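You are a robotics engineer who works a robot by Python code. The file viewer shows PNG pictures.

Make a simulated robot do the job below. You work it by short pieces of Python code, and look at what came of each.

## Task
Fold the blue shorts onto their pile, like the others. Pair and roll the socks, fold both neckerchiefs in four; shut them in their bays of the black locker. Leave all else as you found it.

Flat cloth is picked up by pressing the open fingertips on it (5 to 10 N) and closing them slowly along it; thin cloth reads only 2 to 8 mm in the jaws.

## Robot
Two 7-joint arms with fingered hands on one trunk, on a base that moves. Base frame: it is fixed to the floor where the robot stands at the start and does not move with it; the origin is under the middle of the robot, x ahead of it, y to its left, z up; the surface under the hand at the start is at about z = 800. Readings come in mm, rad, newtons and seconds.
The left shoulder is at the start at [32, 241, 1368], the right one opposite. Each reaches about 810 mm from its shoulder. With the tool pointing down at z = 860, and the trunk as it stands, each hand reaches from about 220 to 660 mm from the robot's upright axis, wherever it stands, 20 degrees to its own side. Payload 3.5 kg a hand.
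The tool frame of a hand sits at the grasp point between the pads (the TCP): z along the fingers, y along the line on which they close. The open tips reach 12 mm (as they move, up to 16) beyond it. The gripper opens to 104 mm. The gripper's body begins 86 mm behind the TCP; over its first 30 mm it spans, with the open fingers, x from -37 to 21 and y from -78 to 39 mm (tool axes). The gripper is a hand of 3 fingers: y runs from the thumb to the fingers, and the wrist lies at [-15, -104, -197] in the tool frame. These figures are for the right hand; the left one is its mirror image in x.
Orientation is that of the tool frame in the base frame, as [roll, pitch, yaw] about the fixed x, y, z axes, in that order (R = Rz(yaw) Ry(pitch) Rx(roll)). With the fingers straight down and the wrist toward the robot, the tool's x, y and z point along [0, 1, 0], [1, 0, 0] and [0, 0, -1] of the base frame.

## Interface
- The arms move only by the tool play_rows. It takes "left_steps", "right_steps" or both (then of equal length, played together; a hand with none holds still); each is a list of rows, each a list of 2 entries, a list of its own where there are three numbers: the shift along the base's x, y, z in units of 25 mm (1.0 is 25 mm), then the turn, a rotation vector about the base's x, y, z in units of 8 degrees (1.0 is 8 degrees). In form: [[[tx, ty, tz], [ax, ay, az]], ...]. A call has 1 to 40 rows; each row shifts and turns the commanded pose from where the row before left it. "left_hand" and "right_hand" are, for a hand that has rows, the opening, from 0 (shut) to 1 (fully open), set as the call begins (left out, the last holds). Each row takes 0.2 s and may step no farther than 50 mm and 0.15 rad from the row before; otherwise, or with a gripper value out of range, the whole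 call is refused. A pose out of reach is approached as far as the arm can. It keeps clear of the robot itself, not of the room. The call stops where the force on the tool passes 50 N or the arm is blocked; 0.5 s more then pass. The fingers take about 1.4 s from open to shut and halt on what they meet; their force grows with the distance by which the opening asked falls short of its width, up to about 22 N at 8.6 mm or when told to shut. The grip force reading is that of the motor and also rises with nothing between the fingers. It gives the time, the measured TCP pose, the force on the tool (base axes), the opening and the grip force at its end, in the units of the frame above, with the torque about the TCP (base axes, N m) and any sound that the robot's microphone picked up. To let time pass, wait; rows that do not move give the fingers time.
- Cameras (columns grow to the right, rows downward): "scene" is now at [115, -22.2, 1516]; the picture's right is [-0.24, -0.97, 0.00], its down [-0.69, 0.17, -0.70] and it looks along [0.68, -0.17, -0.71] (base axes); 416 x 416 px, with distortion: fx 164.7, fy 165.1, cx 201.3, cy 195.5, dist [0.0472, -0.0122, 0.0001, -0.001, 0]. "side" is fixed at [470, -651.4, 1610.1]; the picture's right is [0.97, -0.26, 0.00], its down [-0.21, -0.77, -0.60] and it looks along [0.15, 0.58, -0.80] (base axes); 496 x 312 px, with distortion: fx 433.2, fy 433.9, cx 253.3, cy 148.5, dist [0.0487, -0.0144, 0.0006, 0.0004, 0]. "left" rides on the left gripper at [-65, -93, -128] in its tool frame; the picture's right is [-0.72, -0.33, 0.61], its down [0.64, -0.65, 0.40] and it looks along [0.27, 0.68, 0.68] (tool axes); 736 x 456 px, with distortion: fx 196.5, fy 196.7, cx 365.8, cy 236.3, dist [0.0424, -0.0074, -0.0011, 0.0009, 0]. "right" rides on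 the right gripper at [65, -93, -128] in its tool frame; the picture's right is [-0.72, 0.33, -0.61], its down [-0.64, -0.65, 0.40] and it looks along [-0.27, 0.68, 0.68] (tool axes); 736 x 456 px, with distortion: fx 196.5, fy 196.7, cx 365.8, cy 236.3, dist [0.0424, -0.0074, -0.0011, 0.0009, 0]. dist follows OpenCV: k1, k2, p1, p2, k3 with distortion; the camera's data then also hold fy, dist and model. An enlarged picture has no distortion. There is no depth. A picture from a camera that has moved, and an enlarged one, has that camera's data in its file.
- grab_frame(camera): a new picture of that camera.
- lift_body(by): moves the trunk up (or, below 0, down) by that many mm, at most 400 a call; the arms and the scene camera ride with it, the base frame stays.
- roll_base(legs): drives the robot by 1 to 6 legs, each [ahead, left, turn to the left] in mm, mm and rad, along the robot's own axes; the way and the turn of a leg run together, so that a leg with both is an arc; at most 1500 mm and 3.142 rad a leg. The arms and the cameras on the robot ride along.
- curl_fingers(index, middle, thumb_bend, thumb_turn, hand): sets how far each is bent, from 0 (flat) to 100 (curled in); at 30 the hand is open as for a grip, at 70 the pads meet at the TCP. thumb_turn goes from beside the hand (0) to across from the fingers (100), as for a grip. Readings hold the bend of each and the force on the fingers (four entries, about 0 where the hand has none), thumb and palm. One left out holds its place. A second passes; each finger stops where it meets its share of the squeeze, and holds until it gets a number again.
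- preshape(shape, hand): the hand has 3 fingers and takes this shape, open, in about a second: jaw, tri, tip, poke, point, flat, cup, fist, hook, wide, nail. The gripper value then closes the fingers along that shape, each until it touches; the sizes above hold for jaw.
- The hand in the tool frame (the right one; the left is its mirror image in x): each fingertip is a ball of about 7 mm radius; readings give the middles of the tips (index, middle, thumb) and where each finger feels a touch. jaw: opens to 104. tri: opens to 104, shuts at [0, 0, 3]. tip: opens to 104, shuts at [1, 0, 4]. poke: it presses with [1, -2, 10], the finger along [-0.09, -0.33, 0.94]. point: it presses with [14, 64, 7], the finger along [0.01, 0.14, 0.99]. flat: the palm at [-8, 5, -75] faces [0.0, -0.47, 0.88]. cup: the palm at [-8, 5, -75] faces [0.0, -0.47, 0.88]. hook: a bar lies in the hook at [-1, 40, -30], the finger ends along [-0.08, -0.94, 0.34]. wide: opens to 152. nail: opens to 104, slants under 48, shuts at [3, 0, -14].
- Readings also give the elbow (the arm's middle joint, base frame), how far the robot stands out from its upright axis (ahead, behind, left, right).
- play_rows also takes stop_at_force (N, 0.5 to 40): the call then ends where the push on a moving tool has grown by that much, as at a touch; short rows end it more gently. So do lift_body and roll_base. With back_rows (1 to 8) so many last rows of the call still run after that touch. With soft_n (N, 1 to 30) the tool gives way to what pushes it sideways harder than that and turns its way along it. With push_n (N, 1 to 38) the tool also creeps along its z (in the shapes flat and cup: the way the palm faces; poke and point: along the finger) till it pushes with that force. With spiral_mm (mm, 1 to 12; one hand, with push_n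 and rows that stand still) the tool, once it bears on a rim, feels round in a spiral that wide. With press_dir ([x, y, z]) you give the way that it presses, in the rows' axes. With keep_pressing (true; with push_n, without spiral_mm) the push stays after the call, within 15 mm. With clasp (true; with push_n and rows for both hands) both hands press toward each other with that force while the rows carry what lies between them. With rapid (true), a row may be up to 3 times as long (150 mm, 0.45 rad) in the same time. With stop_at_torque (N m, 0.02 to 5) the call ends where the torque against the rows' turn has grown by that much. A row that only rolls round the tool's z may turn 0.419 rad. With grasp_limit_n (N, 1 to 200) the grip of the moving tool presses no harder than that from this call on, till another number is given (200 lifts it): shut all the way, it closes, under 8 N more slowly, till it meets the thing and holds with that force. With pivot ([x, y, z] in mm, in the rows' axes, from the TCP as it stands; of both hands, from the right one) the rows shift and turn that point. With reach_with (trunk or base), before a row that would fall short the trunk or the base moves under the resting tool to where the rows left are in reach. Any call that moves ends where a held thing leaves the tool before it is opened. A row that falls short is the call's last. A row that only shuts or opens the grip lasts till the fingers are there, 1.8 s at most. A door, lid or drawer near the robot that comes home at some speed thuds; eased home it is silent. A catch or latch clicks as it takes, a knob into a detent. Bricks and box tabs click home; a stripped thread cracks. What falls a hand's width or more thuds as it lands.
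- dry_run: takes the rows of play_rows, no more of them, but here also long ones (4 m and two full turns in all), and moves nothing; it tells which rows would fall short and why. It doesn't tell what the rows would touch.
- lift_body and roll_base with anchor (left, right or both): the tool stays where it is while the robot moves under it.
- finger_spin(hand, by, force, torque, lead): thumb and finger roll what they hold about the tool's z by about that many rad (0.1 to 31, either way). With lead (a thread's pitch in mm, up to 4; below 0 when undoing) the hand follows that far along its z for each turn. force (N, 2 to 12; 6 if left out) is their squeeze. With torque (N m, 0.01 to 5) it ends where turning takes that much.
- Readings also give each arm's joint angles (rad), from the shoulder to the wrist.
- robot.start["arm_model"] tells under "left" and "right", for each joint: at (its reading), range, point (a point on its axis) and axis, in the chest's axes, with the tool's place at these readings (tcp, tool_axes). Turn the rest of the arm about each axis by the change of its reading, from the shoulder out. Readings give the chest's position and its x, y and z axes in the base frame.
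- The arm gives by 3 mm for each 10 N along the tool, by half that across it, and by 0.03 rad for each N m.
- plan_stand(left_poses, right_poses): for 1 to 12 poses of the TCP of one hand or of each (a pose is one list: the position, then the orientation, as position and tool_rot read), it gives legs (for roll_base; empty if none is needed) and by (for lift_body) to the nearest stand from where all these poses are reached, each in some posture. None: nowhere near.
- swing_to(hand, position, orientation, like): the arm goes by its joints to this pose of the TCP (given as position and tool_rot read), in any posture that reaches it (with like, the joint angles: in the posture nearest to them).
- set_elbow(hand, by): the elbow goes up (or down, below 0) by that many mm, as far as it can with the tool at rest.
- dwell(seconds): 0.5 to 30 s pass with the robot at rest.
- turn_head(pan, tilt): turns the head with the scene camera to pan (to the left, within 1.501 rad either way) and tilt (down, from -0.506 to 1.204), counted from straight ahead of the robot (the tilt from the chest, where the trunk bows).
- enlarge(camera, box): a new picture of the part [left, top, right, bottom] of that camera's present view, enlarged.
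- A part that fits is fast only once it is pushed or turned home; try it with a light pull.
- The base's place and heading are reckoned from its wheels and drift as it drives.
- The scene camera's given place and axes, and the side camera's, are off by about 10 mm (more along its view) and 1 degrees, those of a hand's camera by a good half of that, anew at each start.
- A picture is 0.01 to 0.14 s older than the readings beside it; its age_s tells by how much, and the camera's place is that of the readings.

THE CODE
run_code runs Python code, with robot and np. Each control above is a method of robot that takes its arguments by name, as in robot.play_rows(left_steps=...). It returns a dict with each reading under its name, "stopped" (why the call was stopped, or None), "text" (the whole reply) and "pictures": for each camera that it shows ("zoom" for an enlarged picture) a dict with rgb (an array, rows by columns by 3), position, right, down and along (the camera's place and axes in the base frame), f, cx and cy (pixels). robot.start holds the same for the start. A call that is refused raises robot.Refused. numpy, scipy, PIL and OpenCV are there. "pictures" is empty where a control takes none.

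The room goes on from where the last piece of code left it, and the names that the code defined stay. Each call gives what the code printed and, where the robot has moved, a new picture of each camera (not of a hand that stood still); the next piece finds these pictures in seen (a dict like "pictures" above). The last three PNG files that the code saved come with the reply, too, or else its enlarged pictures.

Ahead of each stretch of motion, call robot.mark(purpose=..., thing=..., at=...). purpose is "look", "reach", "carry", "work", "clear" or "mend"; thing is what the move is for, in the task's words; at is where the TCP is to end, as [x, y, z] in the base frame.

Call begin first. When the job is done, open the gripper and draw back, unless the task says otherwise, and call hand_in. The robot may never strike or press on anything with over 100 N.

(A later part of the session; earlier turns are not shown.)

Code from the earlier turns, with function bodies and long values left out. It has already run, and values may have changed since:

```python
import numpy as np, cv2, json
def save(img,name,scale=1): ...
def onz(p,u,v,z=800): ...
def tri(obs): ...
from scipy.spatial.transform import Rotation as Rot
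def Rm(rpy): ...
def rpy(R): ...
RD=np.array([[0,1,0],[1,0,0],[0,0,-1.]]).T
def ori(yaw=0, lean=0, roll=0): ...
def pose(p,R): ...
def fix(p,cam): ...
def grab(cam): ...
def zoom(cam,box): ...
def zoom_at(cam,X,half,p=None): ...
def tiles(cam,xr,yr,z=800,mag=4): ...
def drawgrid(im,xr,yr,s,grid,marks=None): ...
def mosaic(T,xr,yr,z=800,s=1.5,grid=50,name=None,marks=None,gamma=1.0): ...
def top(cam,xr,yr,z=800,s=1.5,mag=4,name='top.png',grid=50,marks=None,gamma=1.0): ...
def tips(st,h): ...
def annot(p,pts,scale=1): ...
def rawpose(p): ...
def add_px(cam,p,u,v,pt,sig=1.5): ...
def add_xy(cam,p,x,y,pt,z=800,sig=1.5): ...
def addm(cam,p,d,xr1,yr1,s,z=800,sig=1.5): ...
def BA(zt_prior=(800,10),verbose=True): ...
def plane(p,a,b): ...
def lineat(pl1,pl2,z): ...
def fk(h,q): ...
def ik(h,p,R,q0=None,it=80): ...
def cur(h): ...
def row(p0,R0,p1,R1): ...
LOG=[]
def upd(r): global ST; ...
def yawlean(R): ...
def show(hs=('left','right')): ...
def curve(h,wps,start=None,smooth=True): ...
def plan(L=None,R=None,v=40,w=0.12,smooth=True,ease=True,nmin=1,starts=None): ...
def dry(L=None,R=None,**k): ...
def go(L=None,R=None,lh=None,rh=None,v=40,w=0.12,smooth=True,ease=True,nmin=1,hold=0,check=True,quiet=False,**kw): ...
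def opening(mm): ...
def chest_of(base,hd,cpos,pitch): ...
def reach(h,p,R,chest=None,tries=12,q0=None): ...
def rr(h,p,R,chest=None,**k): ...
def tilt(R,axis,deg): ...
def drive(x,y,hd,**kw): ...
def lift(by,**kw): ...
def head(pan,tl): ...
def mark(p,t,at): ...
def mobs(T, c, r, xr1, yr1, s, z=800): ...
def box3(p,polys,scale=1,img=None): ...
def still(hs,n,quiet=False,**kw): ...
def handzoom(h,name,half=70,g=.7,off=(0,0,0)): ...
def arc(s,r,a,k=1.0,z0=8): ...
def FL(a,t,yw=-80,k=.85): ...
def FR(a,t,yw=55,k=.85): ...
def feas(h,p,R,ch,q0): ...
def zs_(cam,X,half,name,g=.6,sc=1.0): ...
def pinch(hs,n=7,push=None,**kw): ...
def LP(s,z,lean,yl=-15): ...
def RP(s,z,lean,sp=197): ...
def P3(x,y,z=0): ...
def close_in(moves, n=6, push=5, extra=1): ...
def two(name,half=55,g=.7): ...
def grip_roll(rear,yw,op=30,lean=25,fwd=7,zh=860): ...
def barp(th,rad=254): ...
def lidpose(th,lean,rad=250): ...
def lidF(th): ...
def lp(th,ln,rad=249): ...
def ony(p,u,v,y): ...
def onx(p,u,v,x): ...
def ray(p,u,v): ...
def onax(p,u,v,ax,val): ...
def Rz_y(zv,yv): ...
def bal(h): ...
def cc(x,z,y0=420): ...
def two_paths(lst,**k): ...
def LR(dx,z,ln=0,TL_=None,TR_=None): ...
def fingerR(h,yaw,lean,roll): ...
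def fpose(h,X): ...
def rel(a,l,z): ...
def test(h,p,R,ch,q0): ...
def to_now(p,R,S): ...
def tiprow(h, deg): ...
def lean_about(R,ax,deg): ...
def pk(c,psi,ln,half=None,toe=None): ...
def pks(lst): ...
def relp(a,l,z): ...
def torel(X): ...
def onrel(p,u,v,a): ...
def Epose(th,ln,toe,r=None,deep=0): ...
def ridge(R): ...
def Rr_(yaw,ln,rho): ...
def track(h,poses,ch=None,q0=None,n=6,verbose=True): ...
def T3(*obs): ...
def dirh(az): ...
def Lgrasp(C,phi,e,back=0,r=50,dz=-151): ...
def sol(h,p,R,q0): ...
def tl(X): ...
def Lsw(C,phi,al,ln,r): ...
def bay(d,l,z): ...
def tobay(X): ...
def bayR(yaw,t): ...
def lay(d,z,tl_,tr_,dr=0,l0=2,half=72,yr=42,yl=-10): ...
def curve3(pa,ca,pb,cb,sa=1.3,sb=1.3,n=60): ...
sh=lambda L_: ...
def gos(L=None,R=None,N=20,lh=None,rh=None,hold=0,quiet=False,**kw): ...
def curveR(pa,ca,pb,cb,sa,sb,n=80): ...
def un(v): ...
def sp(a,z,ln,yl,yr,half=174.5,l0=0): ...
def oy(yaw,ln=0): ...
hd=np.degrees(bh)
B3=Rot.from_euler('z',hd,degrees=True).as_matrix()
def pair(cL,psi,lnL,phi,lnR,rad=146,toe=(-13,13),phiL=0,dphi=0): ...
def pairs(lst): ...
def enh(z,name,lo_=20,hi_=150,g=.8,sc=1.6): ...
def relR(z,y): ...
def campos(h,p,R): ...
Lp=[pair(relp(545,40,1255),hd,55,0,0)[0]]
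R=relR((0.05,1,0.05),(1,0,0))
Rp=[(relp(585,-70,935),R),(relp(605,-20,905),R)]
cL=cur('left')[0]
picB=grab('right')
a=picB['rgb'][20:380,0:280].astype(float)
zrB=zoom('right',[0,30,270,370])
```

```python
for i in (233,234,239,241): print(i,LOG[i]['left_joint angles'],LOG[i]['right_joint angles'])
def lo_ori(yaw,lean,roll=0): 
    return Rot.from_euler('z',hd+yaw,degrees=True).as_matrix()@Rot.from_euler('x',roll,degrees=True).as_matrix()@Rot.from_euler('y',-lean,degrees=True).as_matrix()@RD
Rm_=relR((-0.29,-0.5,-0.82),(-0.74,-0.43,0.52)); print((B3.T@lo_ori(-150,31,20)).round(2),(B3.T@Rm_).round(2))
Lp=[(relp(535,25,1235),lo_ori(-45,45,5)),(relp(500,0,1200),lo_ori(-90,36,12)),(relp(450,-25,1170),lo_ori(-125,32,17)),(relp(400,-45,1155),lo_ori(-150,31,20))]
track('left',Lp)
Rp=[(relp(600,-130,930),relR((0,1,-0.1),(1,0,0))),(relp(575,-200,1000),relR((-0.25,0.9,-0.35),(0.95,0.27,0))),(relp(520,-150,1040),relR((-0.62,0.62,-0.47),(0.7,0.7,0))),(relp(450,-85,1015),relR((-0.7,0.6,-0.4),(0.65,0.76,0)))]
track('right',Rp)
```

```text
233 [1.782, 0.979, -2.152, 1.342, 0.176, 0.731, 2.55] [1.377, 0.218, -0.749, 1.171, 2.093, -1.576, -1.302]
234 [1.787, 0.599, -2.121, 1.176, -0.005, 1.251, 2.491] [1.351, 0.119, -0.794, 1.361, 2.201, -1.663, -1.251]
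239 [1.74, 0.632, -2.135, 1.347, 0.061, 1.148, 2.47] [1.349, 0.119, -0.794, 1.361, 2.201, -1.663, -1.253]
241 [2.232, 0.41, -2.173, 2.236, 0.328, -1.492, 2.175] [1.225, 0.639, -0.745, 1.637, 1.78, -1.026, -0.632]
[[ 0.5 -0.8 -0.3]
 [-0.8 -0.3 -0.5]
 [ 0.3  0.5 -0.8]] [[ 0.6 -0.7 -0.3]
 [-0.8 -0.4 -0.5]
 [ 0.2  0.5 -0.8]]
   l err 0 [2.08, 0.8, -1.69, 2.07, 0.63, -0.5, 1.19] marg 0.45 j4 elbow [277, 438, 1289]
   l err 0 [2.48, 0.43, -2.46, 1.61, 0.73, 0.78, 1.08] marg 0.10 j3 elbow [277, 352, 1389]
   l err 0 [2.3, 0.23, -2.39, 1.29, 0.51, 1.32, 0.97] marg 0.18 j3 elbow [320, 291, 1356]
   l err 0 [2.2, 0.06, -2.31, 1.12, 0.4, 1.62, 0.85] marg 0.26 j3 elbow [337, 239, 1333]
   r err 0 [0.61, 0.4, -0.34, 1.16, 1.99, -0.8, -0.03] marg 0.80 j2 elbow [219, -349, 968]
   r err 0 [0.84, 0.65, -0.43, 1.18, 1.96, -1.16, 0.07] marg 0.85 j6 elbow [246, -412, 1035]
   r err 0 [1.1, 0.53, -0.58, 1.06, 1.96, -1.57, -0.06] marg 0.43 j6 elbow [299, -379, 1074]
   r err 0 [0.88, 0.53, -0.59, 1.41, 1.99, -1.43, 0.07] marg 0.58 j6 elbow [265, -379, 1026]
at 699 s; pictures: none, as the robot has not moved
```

```python
Rp3=[Rp[0],(relp(590,-175,965),relR((-0.1,0.97,-0.2),(1,0.1,0))),Rp[1],Rp[2]]
mark('mend','yellow neckerchief: turn the closed ridges to the right hand',Rp3[-1][0])
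gos(L=Lp,R=Rp3,N=30,rh=opening(100),hold=3)
cL=cur('left')[0]
z2=zs_('right',cL-[0,0,160],120,'z2.png',.55,1.7); zs1=zs_('scene',cL-[0,0,150],60,'z1.png',.6,1.8); zl=zs_('left',cL-[0,0,120],150,'z3.png',.6,1.3)
```

```text
t 706.1 stopped: None base [88.4, 61.8, 0.825] chest [117.5, 94.0, 1207.8]
left [ 392.4  326.9 1157.3] yaw -114 z [0.17, -0.57, -0.8] F [-0.2, -0.2, 1.0] w 0.0 gf 22.2 ff [0.0, 0.0, 0.1, 0.1, 0.0, 0.0] q [2.068, 0.148, -2.035, 1.112, 0.152, 1.583, 1.007]
right [ 552.1  340.9 1040.5] yaw 92 z [-0.88, -0.03, -0.47] F [0.8, -1.1, 0.7] w 97.6 gf 0.0 ff [0.0, 0.0, 0.0, 0.0, 0.1, 0.0] q [1.103, 0.543, -0.593, 1.061, 1.976, -1.566, -0.065]
["left joints allow a turn about the tool's z of: [4.712, -2.269]", "right joints allow a turn about the tool's z of: [1.92, -0.524]"]
at 706 s; pictures: scene, right, left, side, z2.png, z1.png, z3.png
```

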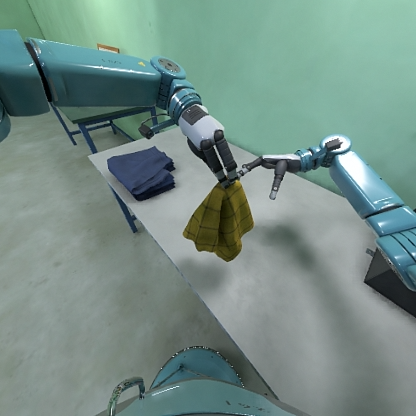

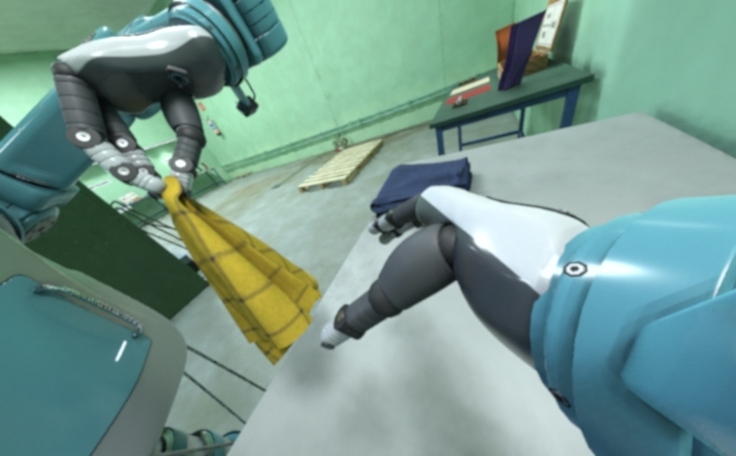

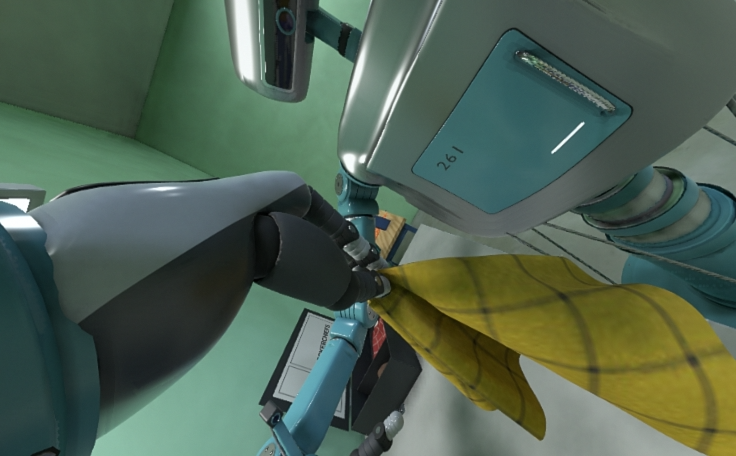

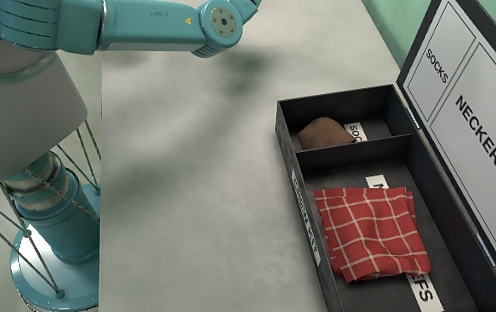

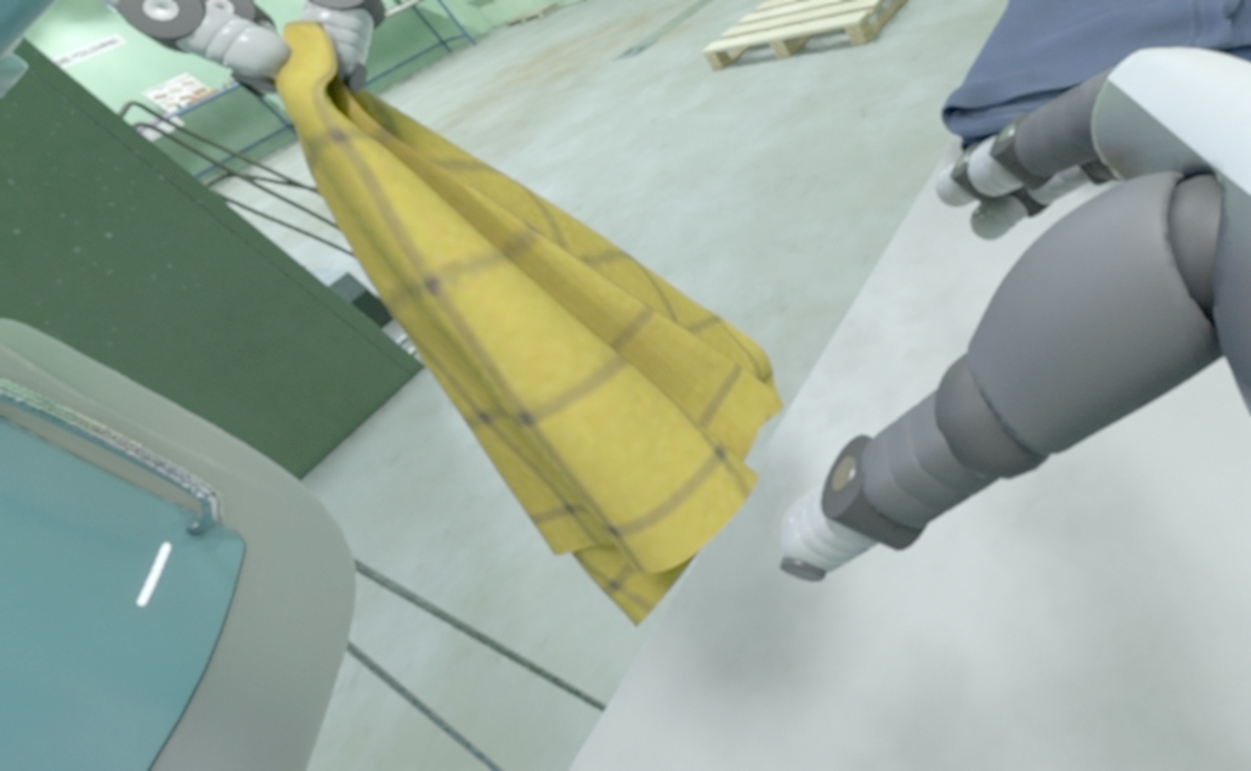

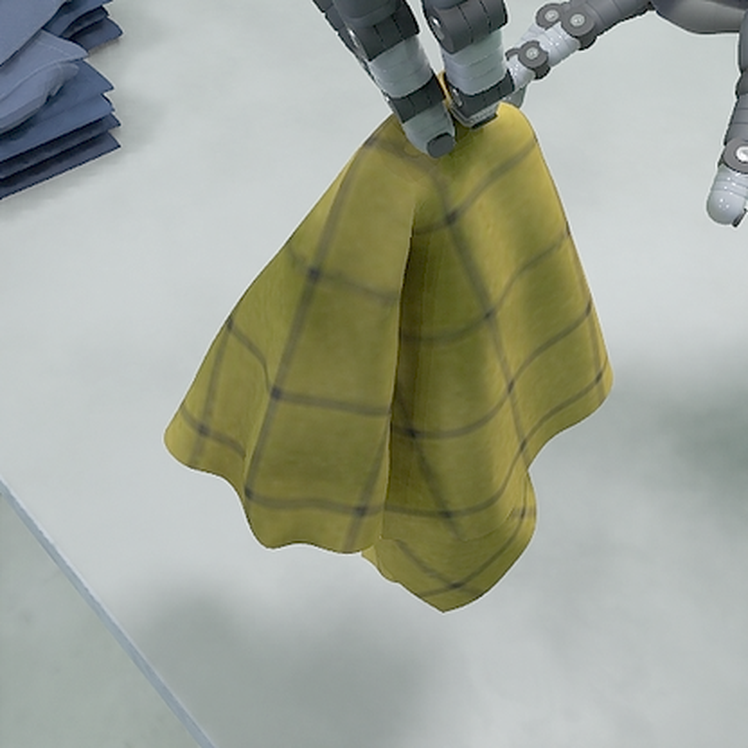

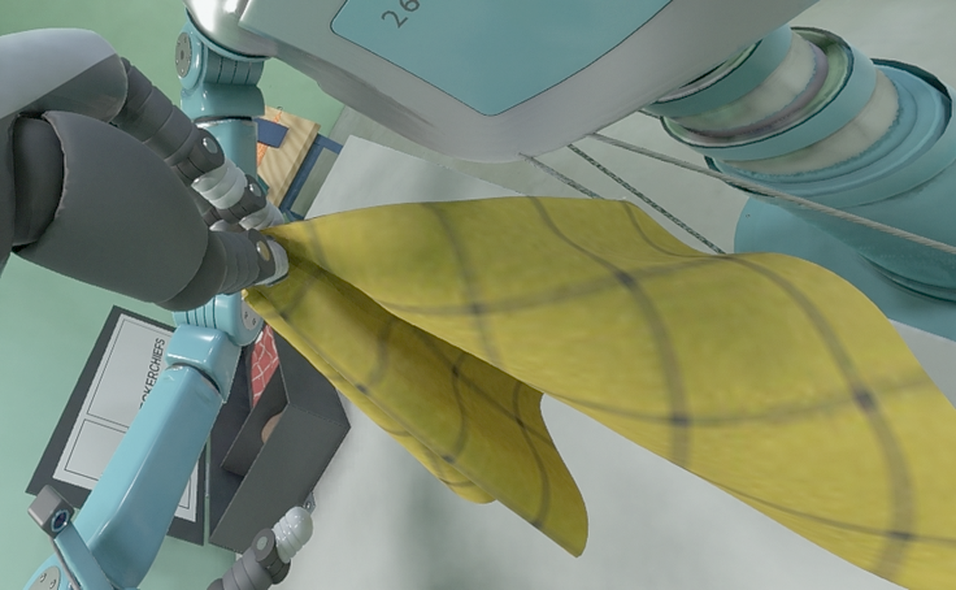

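```python
print('centre',torel(cL))
print('NFE tip',T3((zl,582/1.3,556/1.3),(z2,778/1.7,400/1.7)))
print('NFE node4',T3((zl,540/1.3,523/1.3),(z2,738/1.7,368/1.7)))
print('NFE node3',T3((zl,447/1.3,458/1.3),(z2,648/1.7,310/1.7)))
print('NFE node2',T3((zl,360/1.3,385/1.3),(z2,530/1.7,233/1.7)))
print('FFE tip',T3((zl,490/1.3,500/1.3),(z2,755/1.7,478/1.7)),T3((zs1,610/1.8,385/1.8),(z2,755/1.7,478/1.7)))
print('FFE side node3',T3((zs1,512/1.8,385/1.8),(z2,485/1.7,418/1.7)),T3((zs1,590/1.8,305/1.8),(z2,527/1.7,418/1.7)))
print('FFE side node4',T3((zs1,605/1.8,368/1.8),(z2,612/1.7,532/1.7)))
zr=zoom('right',[240,255,340,375]); enh(zr,'z1.png',20,200,sc=1.8)
zl2=zoom('left',[430,340,570,450]); enh(zl2,'z2.png',10,160,sc=1.8)
```

```text
centre [ 401.   -43.4 1157.3]
NFE tip (array([459., -72., 970.]), [0.4, 0.4])
NFE node4 (array([454., -69., 993.]), [0.4, 0.4])
NFE node3 (array([ 443.,  -71., 1037.]), [0.2, 0.2])
NFE node2 (array([ 430.,  -70., 1082.]), [0.3, 0.3])
FFE tip (array([ 445., -108.,  977.]), [0.2, 0.2]) (array([ 434., -135.,  985.]), [21.3, 21.3])
FFE side node3 (array([ 382.,  -86., 1037.]), [5.1, 5.1]) (array([ 409., -117., 1049.]), [4.8, 4.8])
FFE side node4 (array([ 409., -132., 1009.]), [4.6, 4.6])
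at 706 s; pictures: z1.png, z2.png
```

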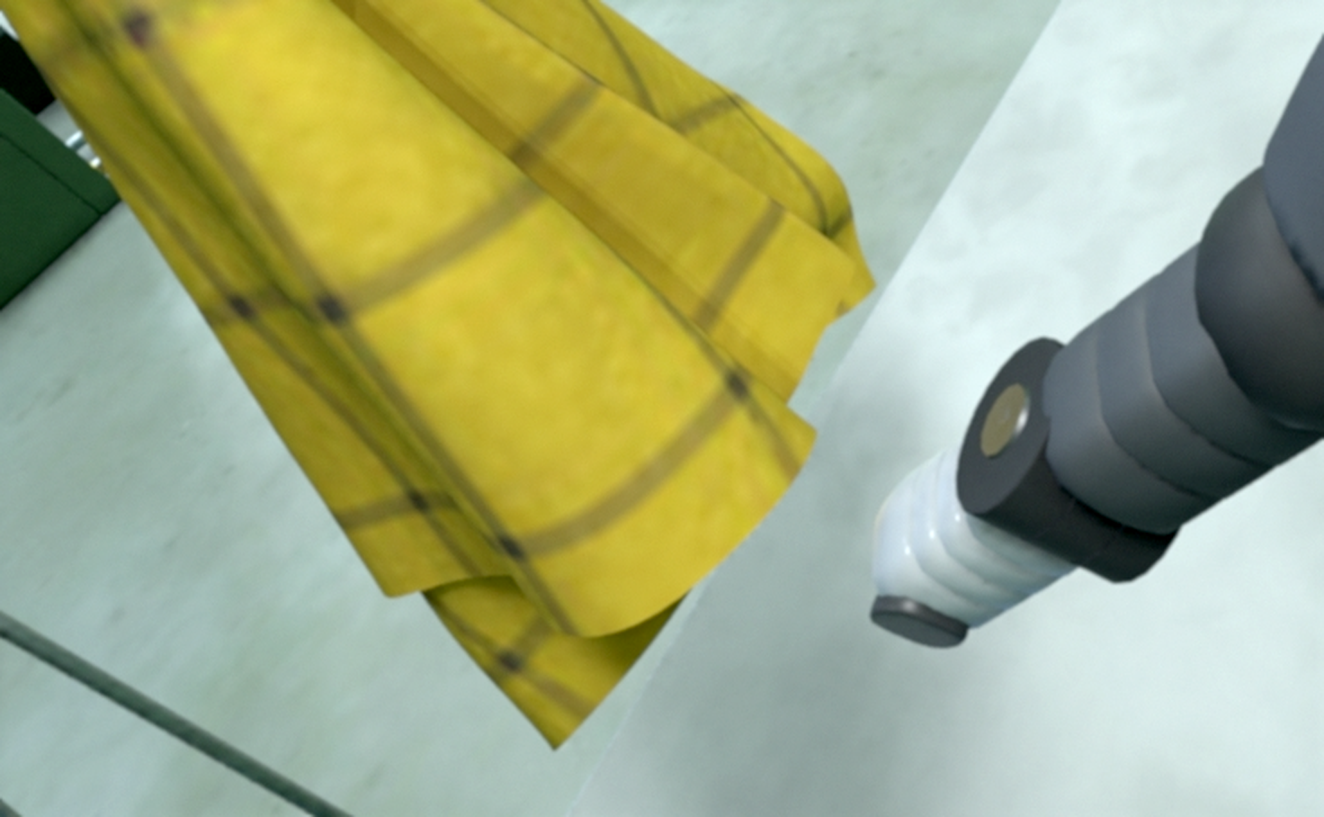

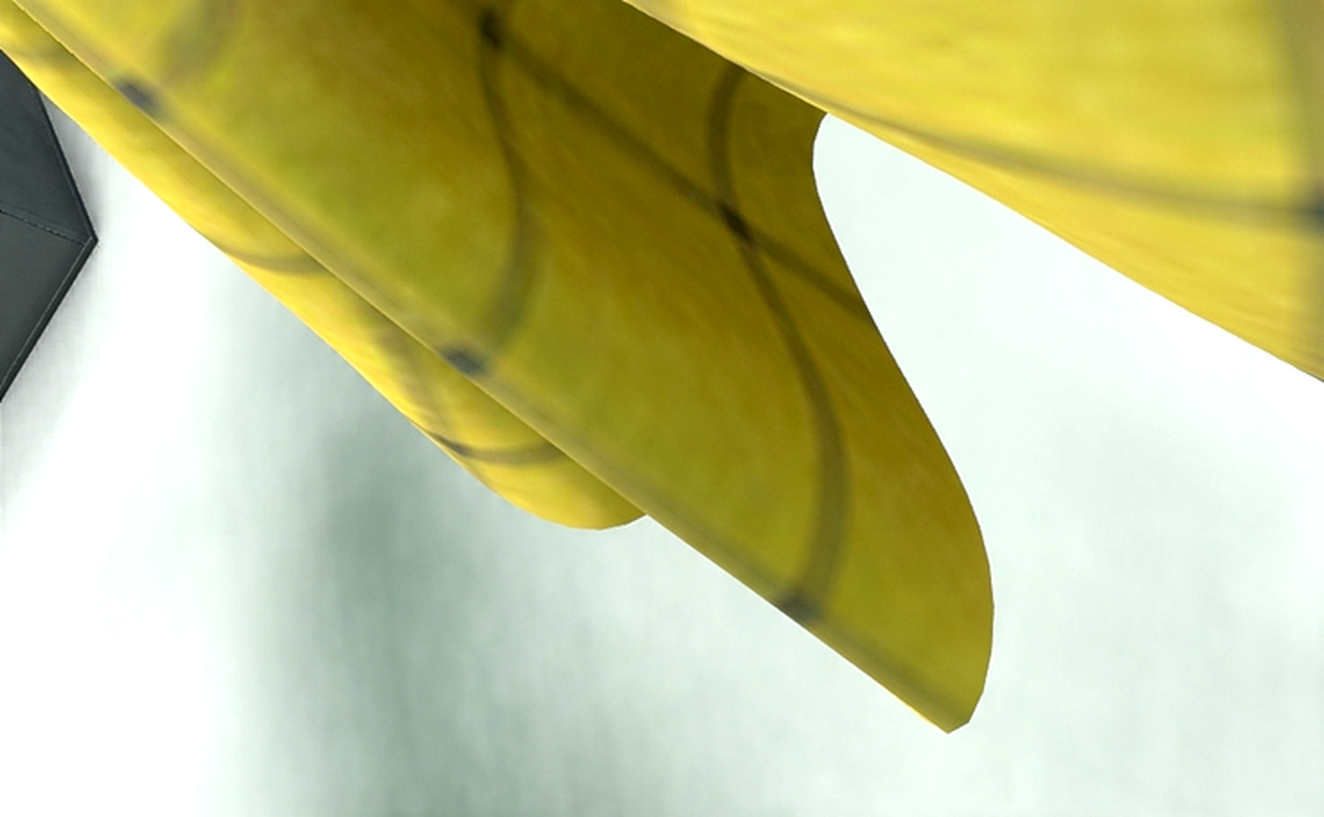

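```python
Lp=[(relp(401,-44,1157),lo_ori(-175,31,20))]; track('left',Lp)
def gpose(r,t,z,az=-38,dn=.33):
    a=np.radians(az); rv=np.array([np.cos(a),np.sin(a),0]); tv=np.array([-np.sin(a),np.cos(a),0]); p=rv*r+tv*t
    return relp(p[0],p[1],z),relR(-rv*np.sqrt(1-dn*dn)+[0,0,-dn],tv)
Rp=[gpose(430,168,1017)]; track('right',Rp+[gpose(378,168,1000)])
mark('mend','yellow neckerchief: take both closed ridges',Rp[-1][0])
gos(L=Lp,R=Rp,N=12,hold=4)
cL=cur('left')[0]; X=gpose(395,168,1000)[0]
z2=zs_('right',X,75,'z2.png',.6,1.8); zs1=zs_('scene',X,35,'z1.png',.6,1.8); zl=zs_('left',X,70,'z3.png',.6,1.8)
```

```text
l err 17 [2.04, -0.08, -2.1, 0.8, 0.14, 1.98, 0.83] marg 0.03 j6 elbow [358, 204, 1264]
   r err 0 [0.87, 0.59, -0.56, 1.32, 2.1, -1.56, 0.0] marg 0.45 j6 elbow [258, -395, 1032]
   r err 0 [0.74, 0.62, -0.57, 1.55, 2.07, -1.42, 0.06] marg 0.58 j6 elbow [230, -402, 1011]
t 709.9 stopped: None base [88.4, 61.8, 0.825] chest [117.4, 94.0, 1208.0]
left [ 391.   327.7 1156.8] yaw -132 z [0.01, -0.59, -0.81] F [0.8, 0.6, -0.5] w 0.0 gf 21.7 ff [0.0, 0.0, 0.1, 0.0, 0.1, 0.1] q [1.967, -0.099, -1.995, 0.684, 0.073, 2.011, 0.929]
right [ 484.2  296.9 1015.8] yaw 99 z [-0.93, -0.16, -0.33] F [0.3, -0.5, -0.4] w 97.6 gf 0.0 ff [0.0, 0.1, 0.0, 0.0, 0.0, 0.0] q [0.871, 0.581, -0.552, 1.312, 2.091, -1.567, 0.002]
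["left joints allow a turn about the tool's z of: [0.0, -2.443]", "right joints allow a turn about the tool's z of: [2.269, -0.873]"]
at 710 s; pictures: scene, right, left, side, z2.png, z1.png, z3.png
```

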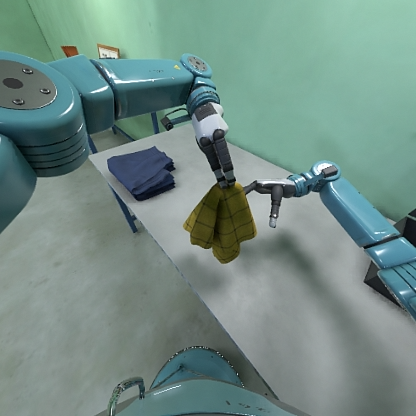

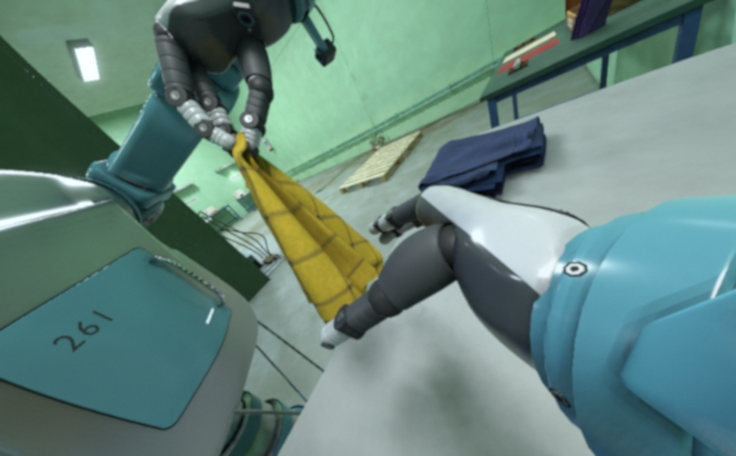

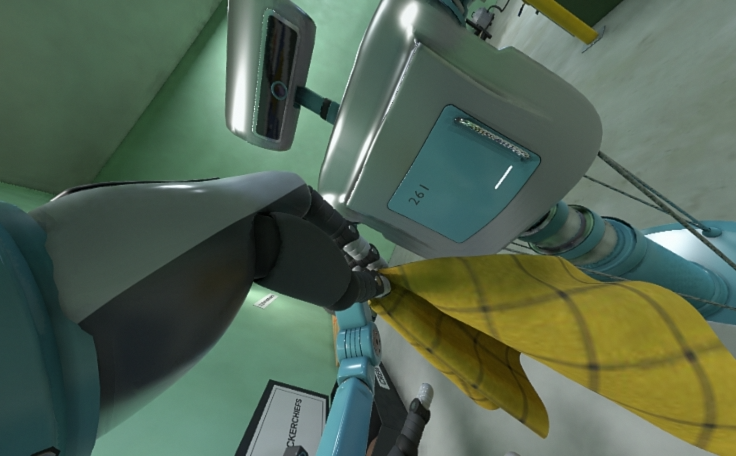

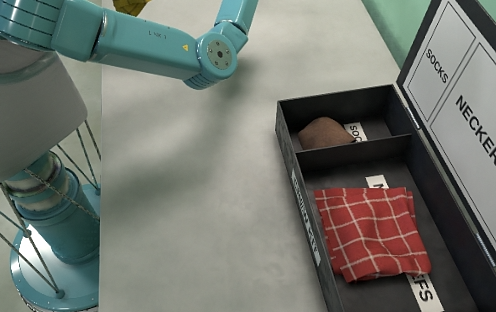

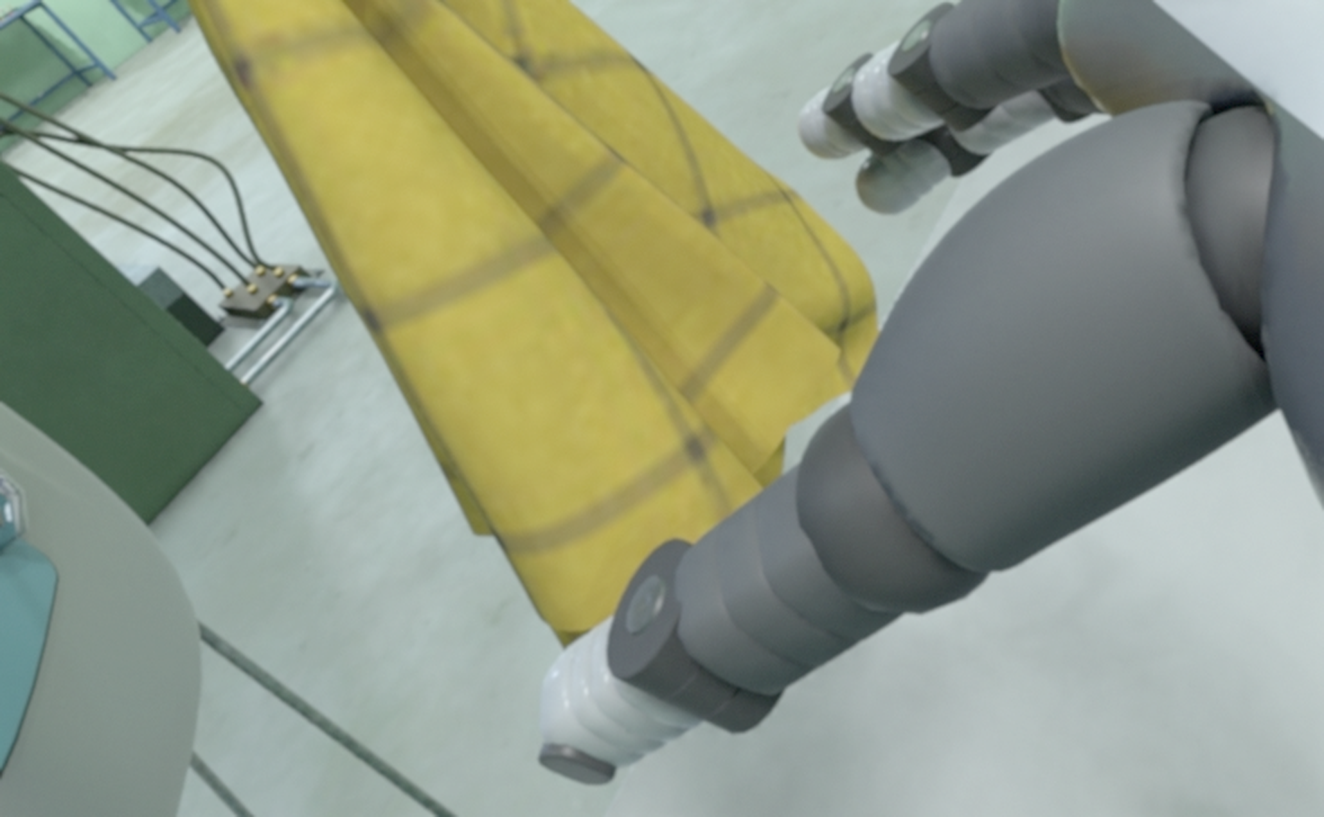

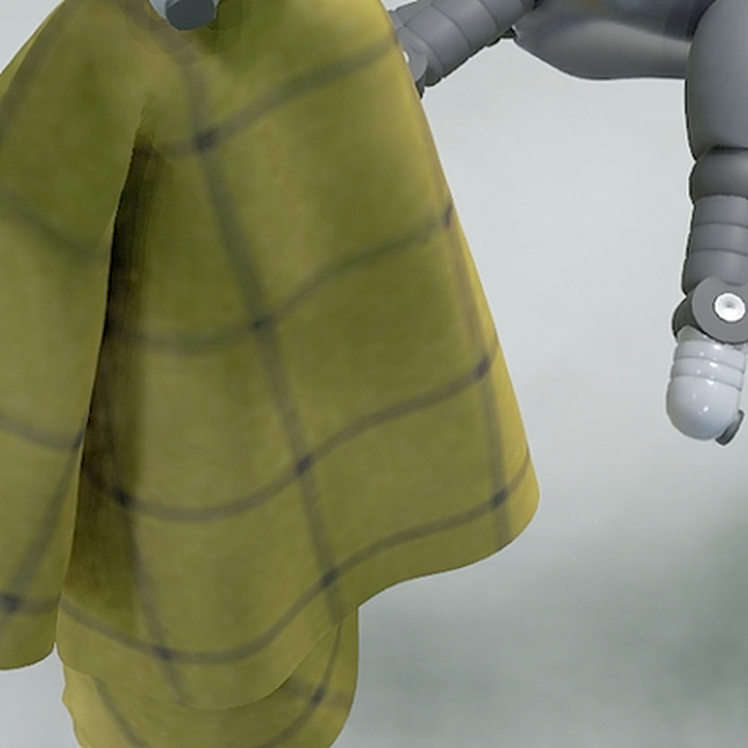

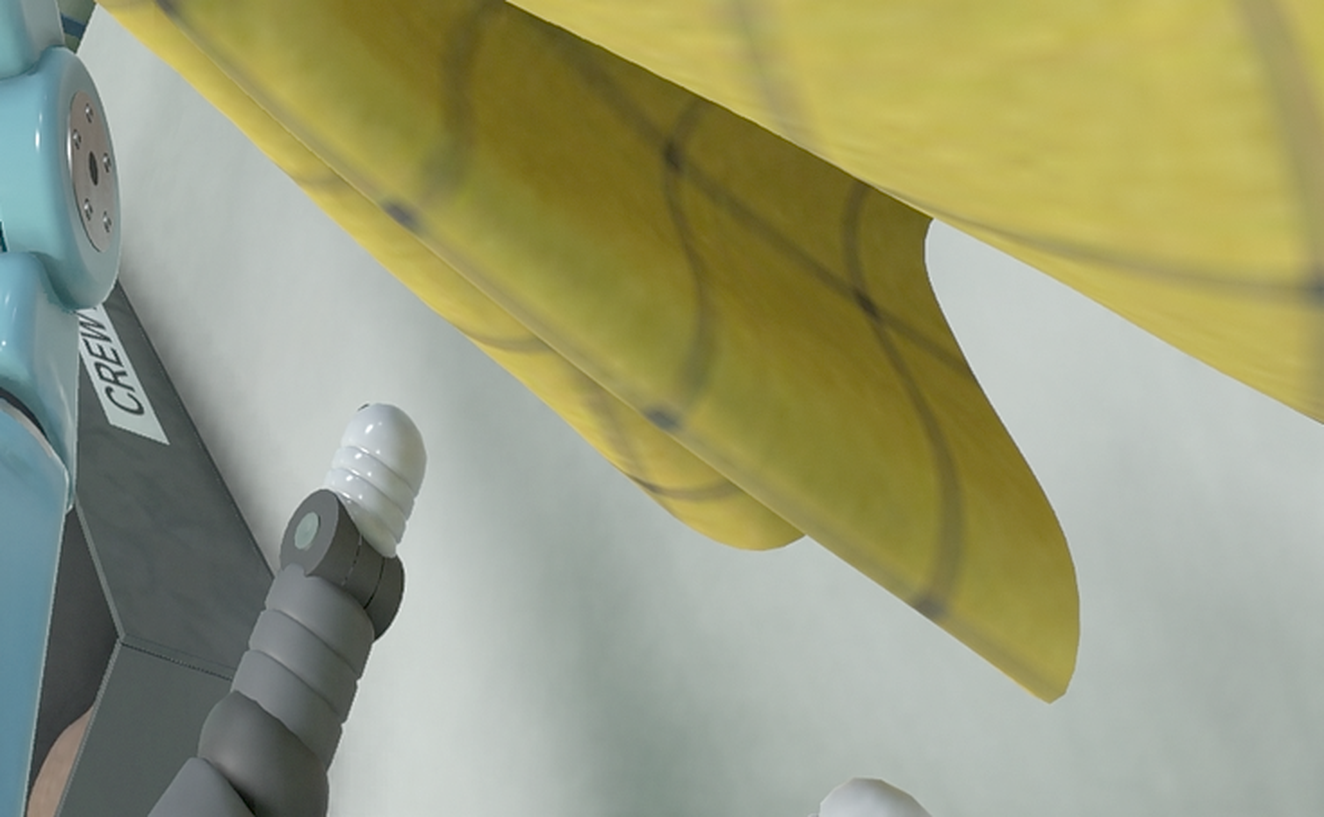

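```python
def rt(*obs,az=-38):
    X,e=tri(list(obs)); q=torel(X); a=np.radians(az); return np.round([q[0]*np.cos(a)+q[1]*np.sin(a),-q[0]*np.sin(a)+q[1]*np.cos(a),q[2]]).tolist(),e
s=1.8
print('NFE node4',rt((zl,932/s,608/s),(z2,775/s,288/s)))
print('NFE tip',rt((zl,1052/s,700/s),(z2,840/s,352/s)))
print('NFE node3',rt((zl,663/s,418/s),(z2,620/s,158/s)))
print('FFE mid node4',rt((zl,645/s,485/s),(z2,695/s,445/s)))
print('FFE line1 node4',rt((zs1,500/s,497/s),(z2,505/s,545/s)))
print('FFE line1 node3',rt((zs1,485/s,368/s),(z2,370/s,320/s)))
print('NFE line1 node4 (left cam ray at z=990)',torel(onz(zl,868/s,305/s,992)), 'FFE line2 node4',torel(onz(zs1,330/s,580/s,995)))
for P in (onz(zl,868/s,305/s,992),onz(zs1,330/s,580/s,995),cL,cur('right')[0]):
    q=torel(P);a=np.radians(-38);print(np.round([q[0]*np.cos(a)+q[1]*np.sin(a),-q[0]*np.sin(a)+q[1]*np.cos(a),q[2]]))
```

```text
NFE node4 ([401.0, 207.0, 991.0], [0.4, 0.4])
NFE tip ([406.0, 208.0, 970.0], [0.7, 0.7])
NFE node3 ([391.0, 202.0, 1035.0], [0.4, 0.4])
FFE mid node4 ([407.0, 162.0, 998.0], [0.8, 0.8])
FFE line1 node4 ([380.0, 133.0, 1004.0], [3.5, 3.5])
FFE line1 node3 ([376.0, 146.0, 1047.0], [4.0, 4.0])
NFE line1 node4 (left cam ray at z=990) [408.3 -72.7 992. ] FFE line2 node4 [362.9 -92.  995. ]
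[367. 194. 992.]
[343. 151. 995.]
[ 341.  214. 1157.]
[ 428.  168. 1016.]
at 710 s; pictures: none, as the robot has not moved
```

```python
def conv(r,t,a0=-38,a1=-24):
    d=np.radians(a1-a0); return r*np.cos(d)+t*np.sin(d),-r*np.sin(d)+t*np.cos(d)
N4=conv(401,207);F4=conv(407,162);F1=conv(380,133);print(N4,F4,F1,conv(428,168))
rg=F4[0]-16; tg=(N4[1]+F4[1])/2-6
Rp=[gpose(rg+25,tg,1008,az=-26),gpose(rg,tg,1000,az=-24)]; track('right',Rp)
mark('mend','yellow neckerchief: take both closed ridges',Rp[-1][0])
gos(R=Rp,N=8,hold=2)
X=cur('right')[0]
z2=zs_('right',X,75,'z2.png',.6,1.8); zs1=zs_('scene',X,30,'z1.png',.6,1.8); zl=zs_('left',X,70,'z3.png',.6,1.8)
```

```text
(np.float64(439.1664186258058), np.float64(103.84053520366452)) (np.float64(434.1017076814767), np.float64(58.725696147646644)) (np.float64(400.8879880996344), np.float64(37.11901126683378)) (np.float64(455.92944930687065), np.float64(59.467110697709614))
   r err 0 [0.97, 0.48, -0.63, 1.15, 2.09, -1.76, -0.11] marg 0.25 j6 elbow [285, -365, 1040]
   r err 0 [0.92, 0.46, -0.65, 1.23, 2.08, -1.71, -0.08] marg 0.30 j6 elbow [279, -358, 1028]
t 712.3 stopped: None base [88.4, 61.8, 0.825] chest [117.4, 93.9, 1208.0]
right [442.7 297.7 999.5] yaw 113 z [-0.87, -0.37, -0.33] F [-0.9, 1.0, 0.5] w 97.6 gf 0.1 ff [0.1, 0.0, 0.0, 0.1, 0.0, 0.0] q [0.923, 0.454, -0.637, 1.216, 2.072, -1.721, -0.089]
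["right joints allow a turn about the tool's z of: [2.443, -0.698]"]
at 712 s; pictures: scene, right, side, z2.png, z1.png, z3.png
```

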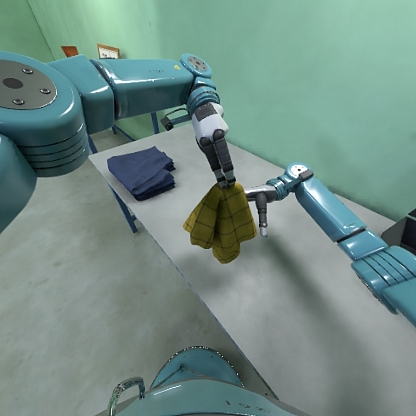

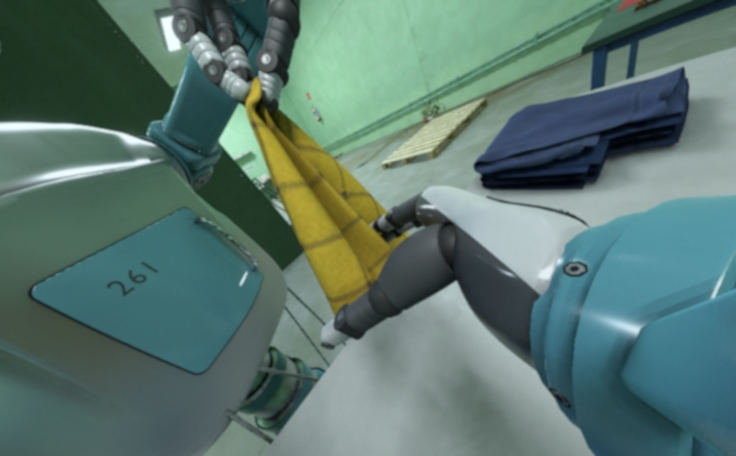

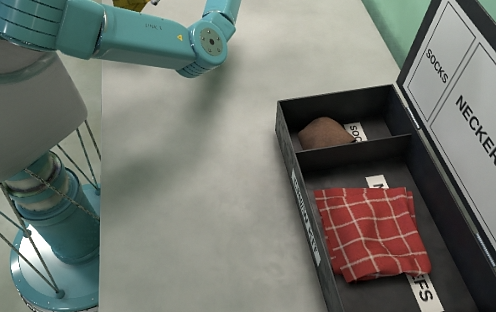

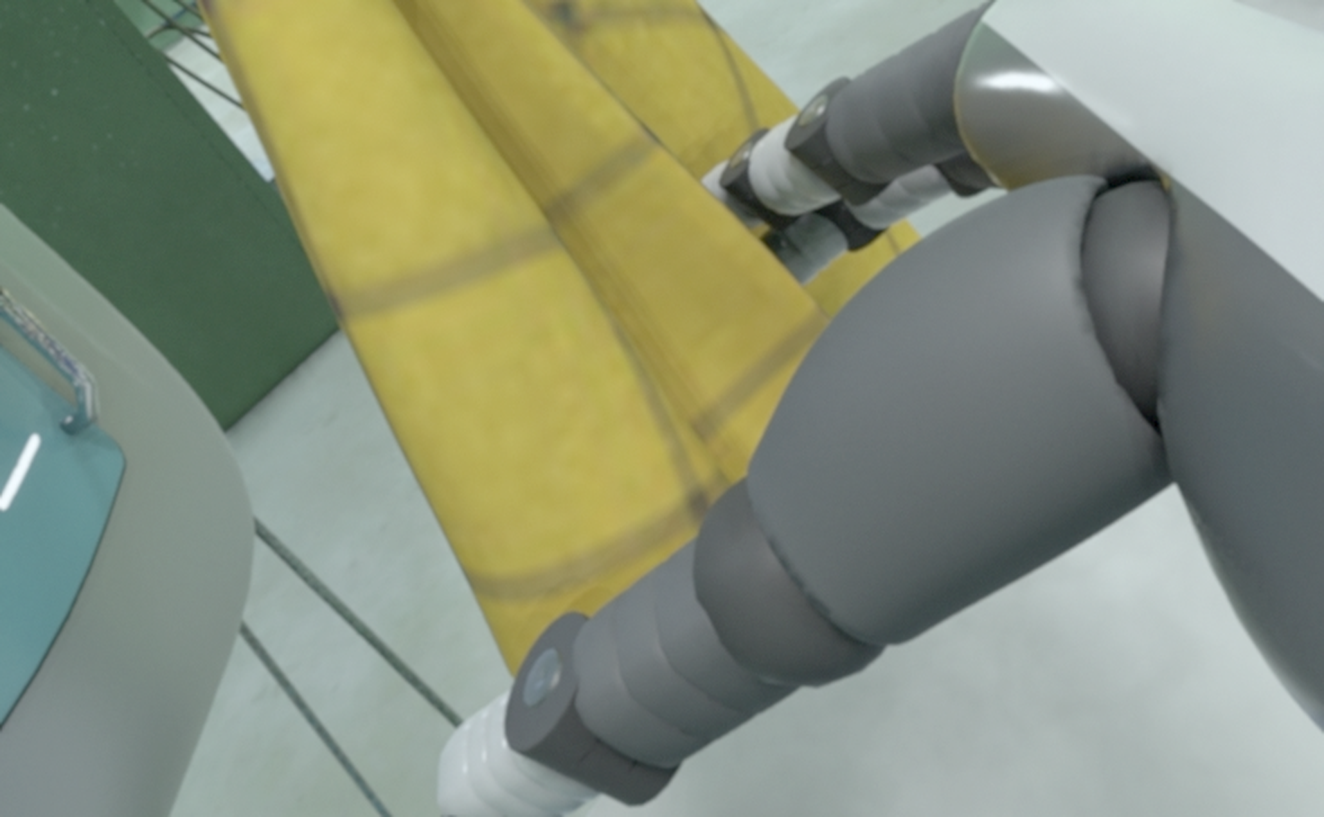

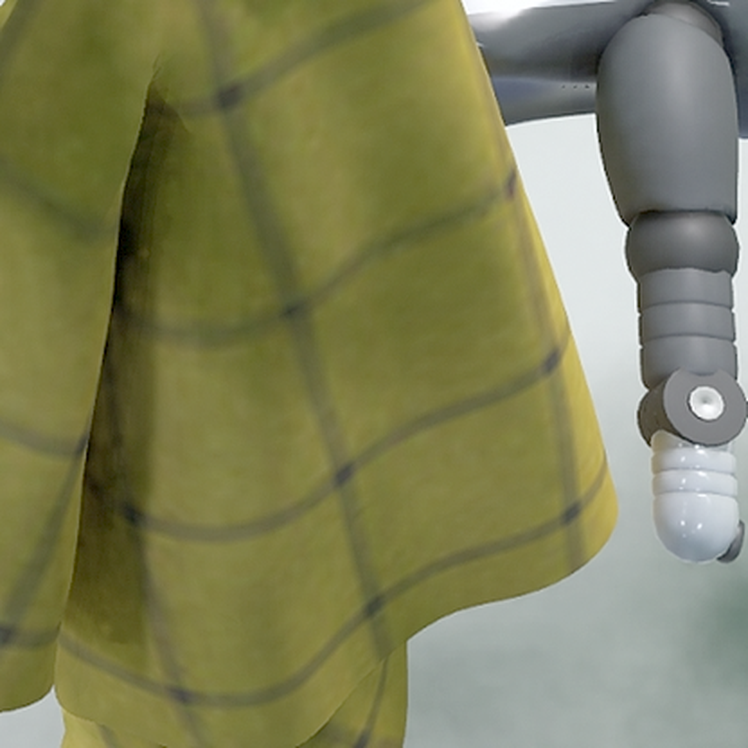

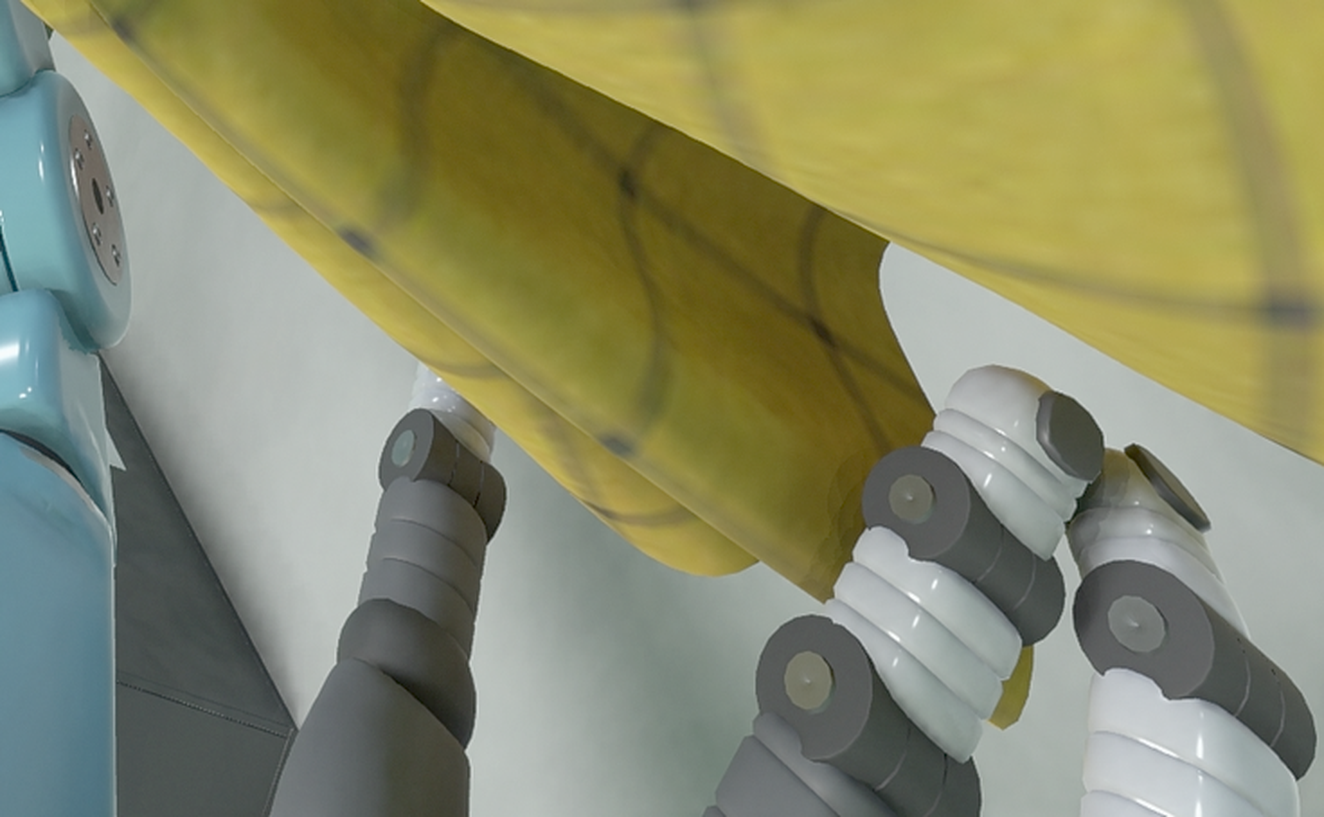

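```python
gos(R=[gpose(rg-3,tg,999,az=-24)],N=3,hold=3,rh=opening(24))
X=cur('right')[0]
z2=zs_('right',X,55,'z2.png',.6,1.8); zs1=zs_('scene',X,24,'z1.png',.6,1.8); zl=zs_('left',X,50,'z3.png',.6,1.8)
```

```text
t 714.0 stopped: None base [88.4, 61.8, 0.825] chest [117.4, 94.0, 1208.0]
right [441.  294.1 999.1] yaw 113 z [-0.87, -0.37, -0.33] F [0.6, -0.3, -1.2] w 21.3 gf 7.0 ff [0.1, 0.0, 0.1, 0.0, 0.0, 0.1] q [0.915, 0.461, -0.634, 1.236, 2.073, -1.716, -0.082]
["right joints allow a turn about the tool's z of: [2.443, -0.698]"]
at 715 s; pictures: scene, right, side, z2.png, z1.png, z3.png
```

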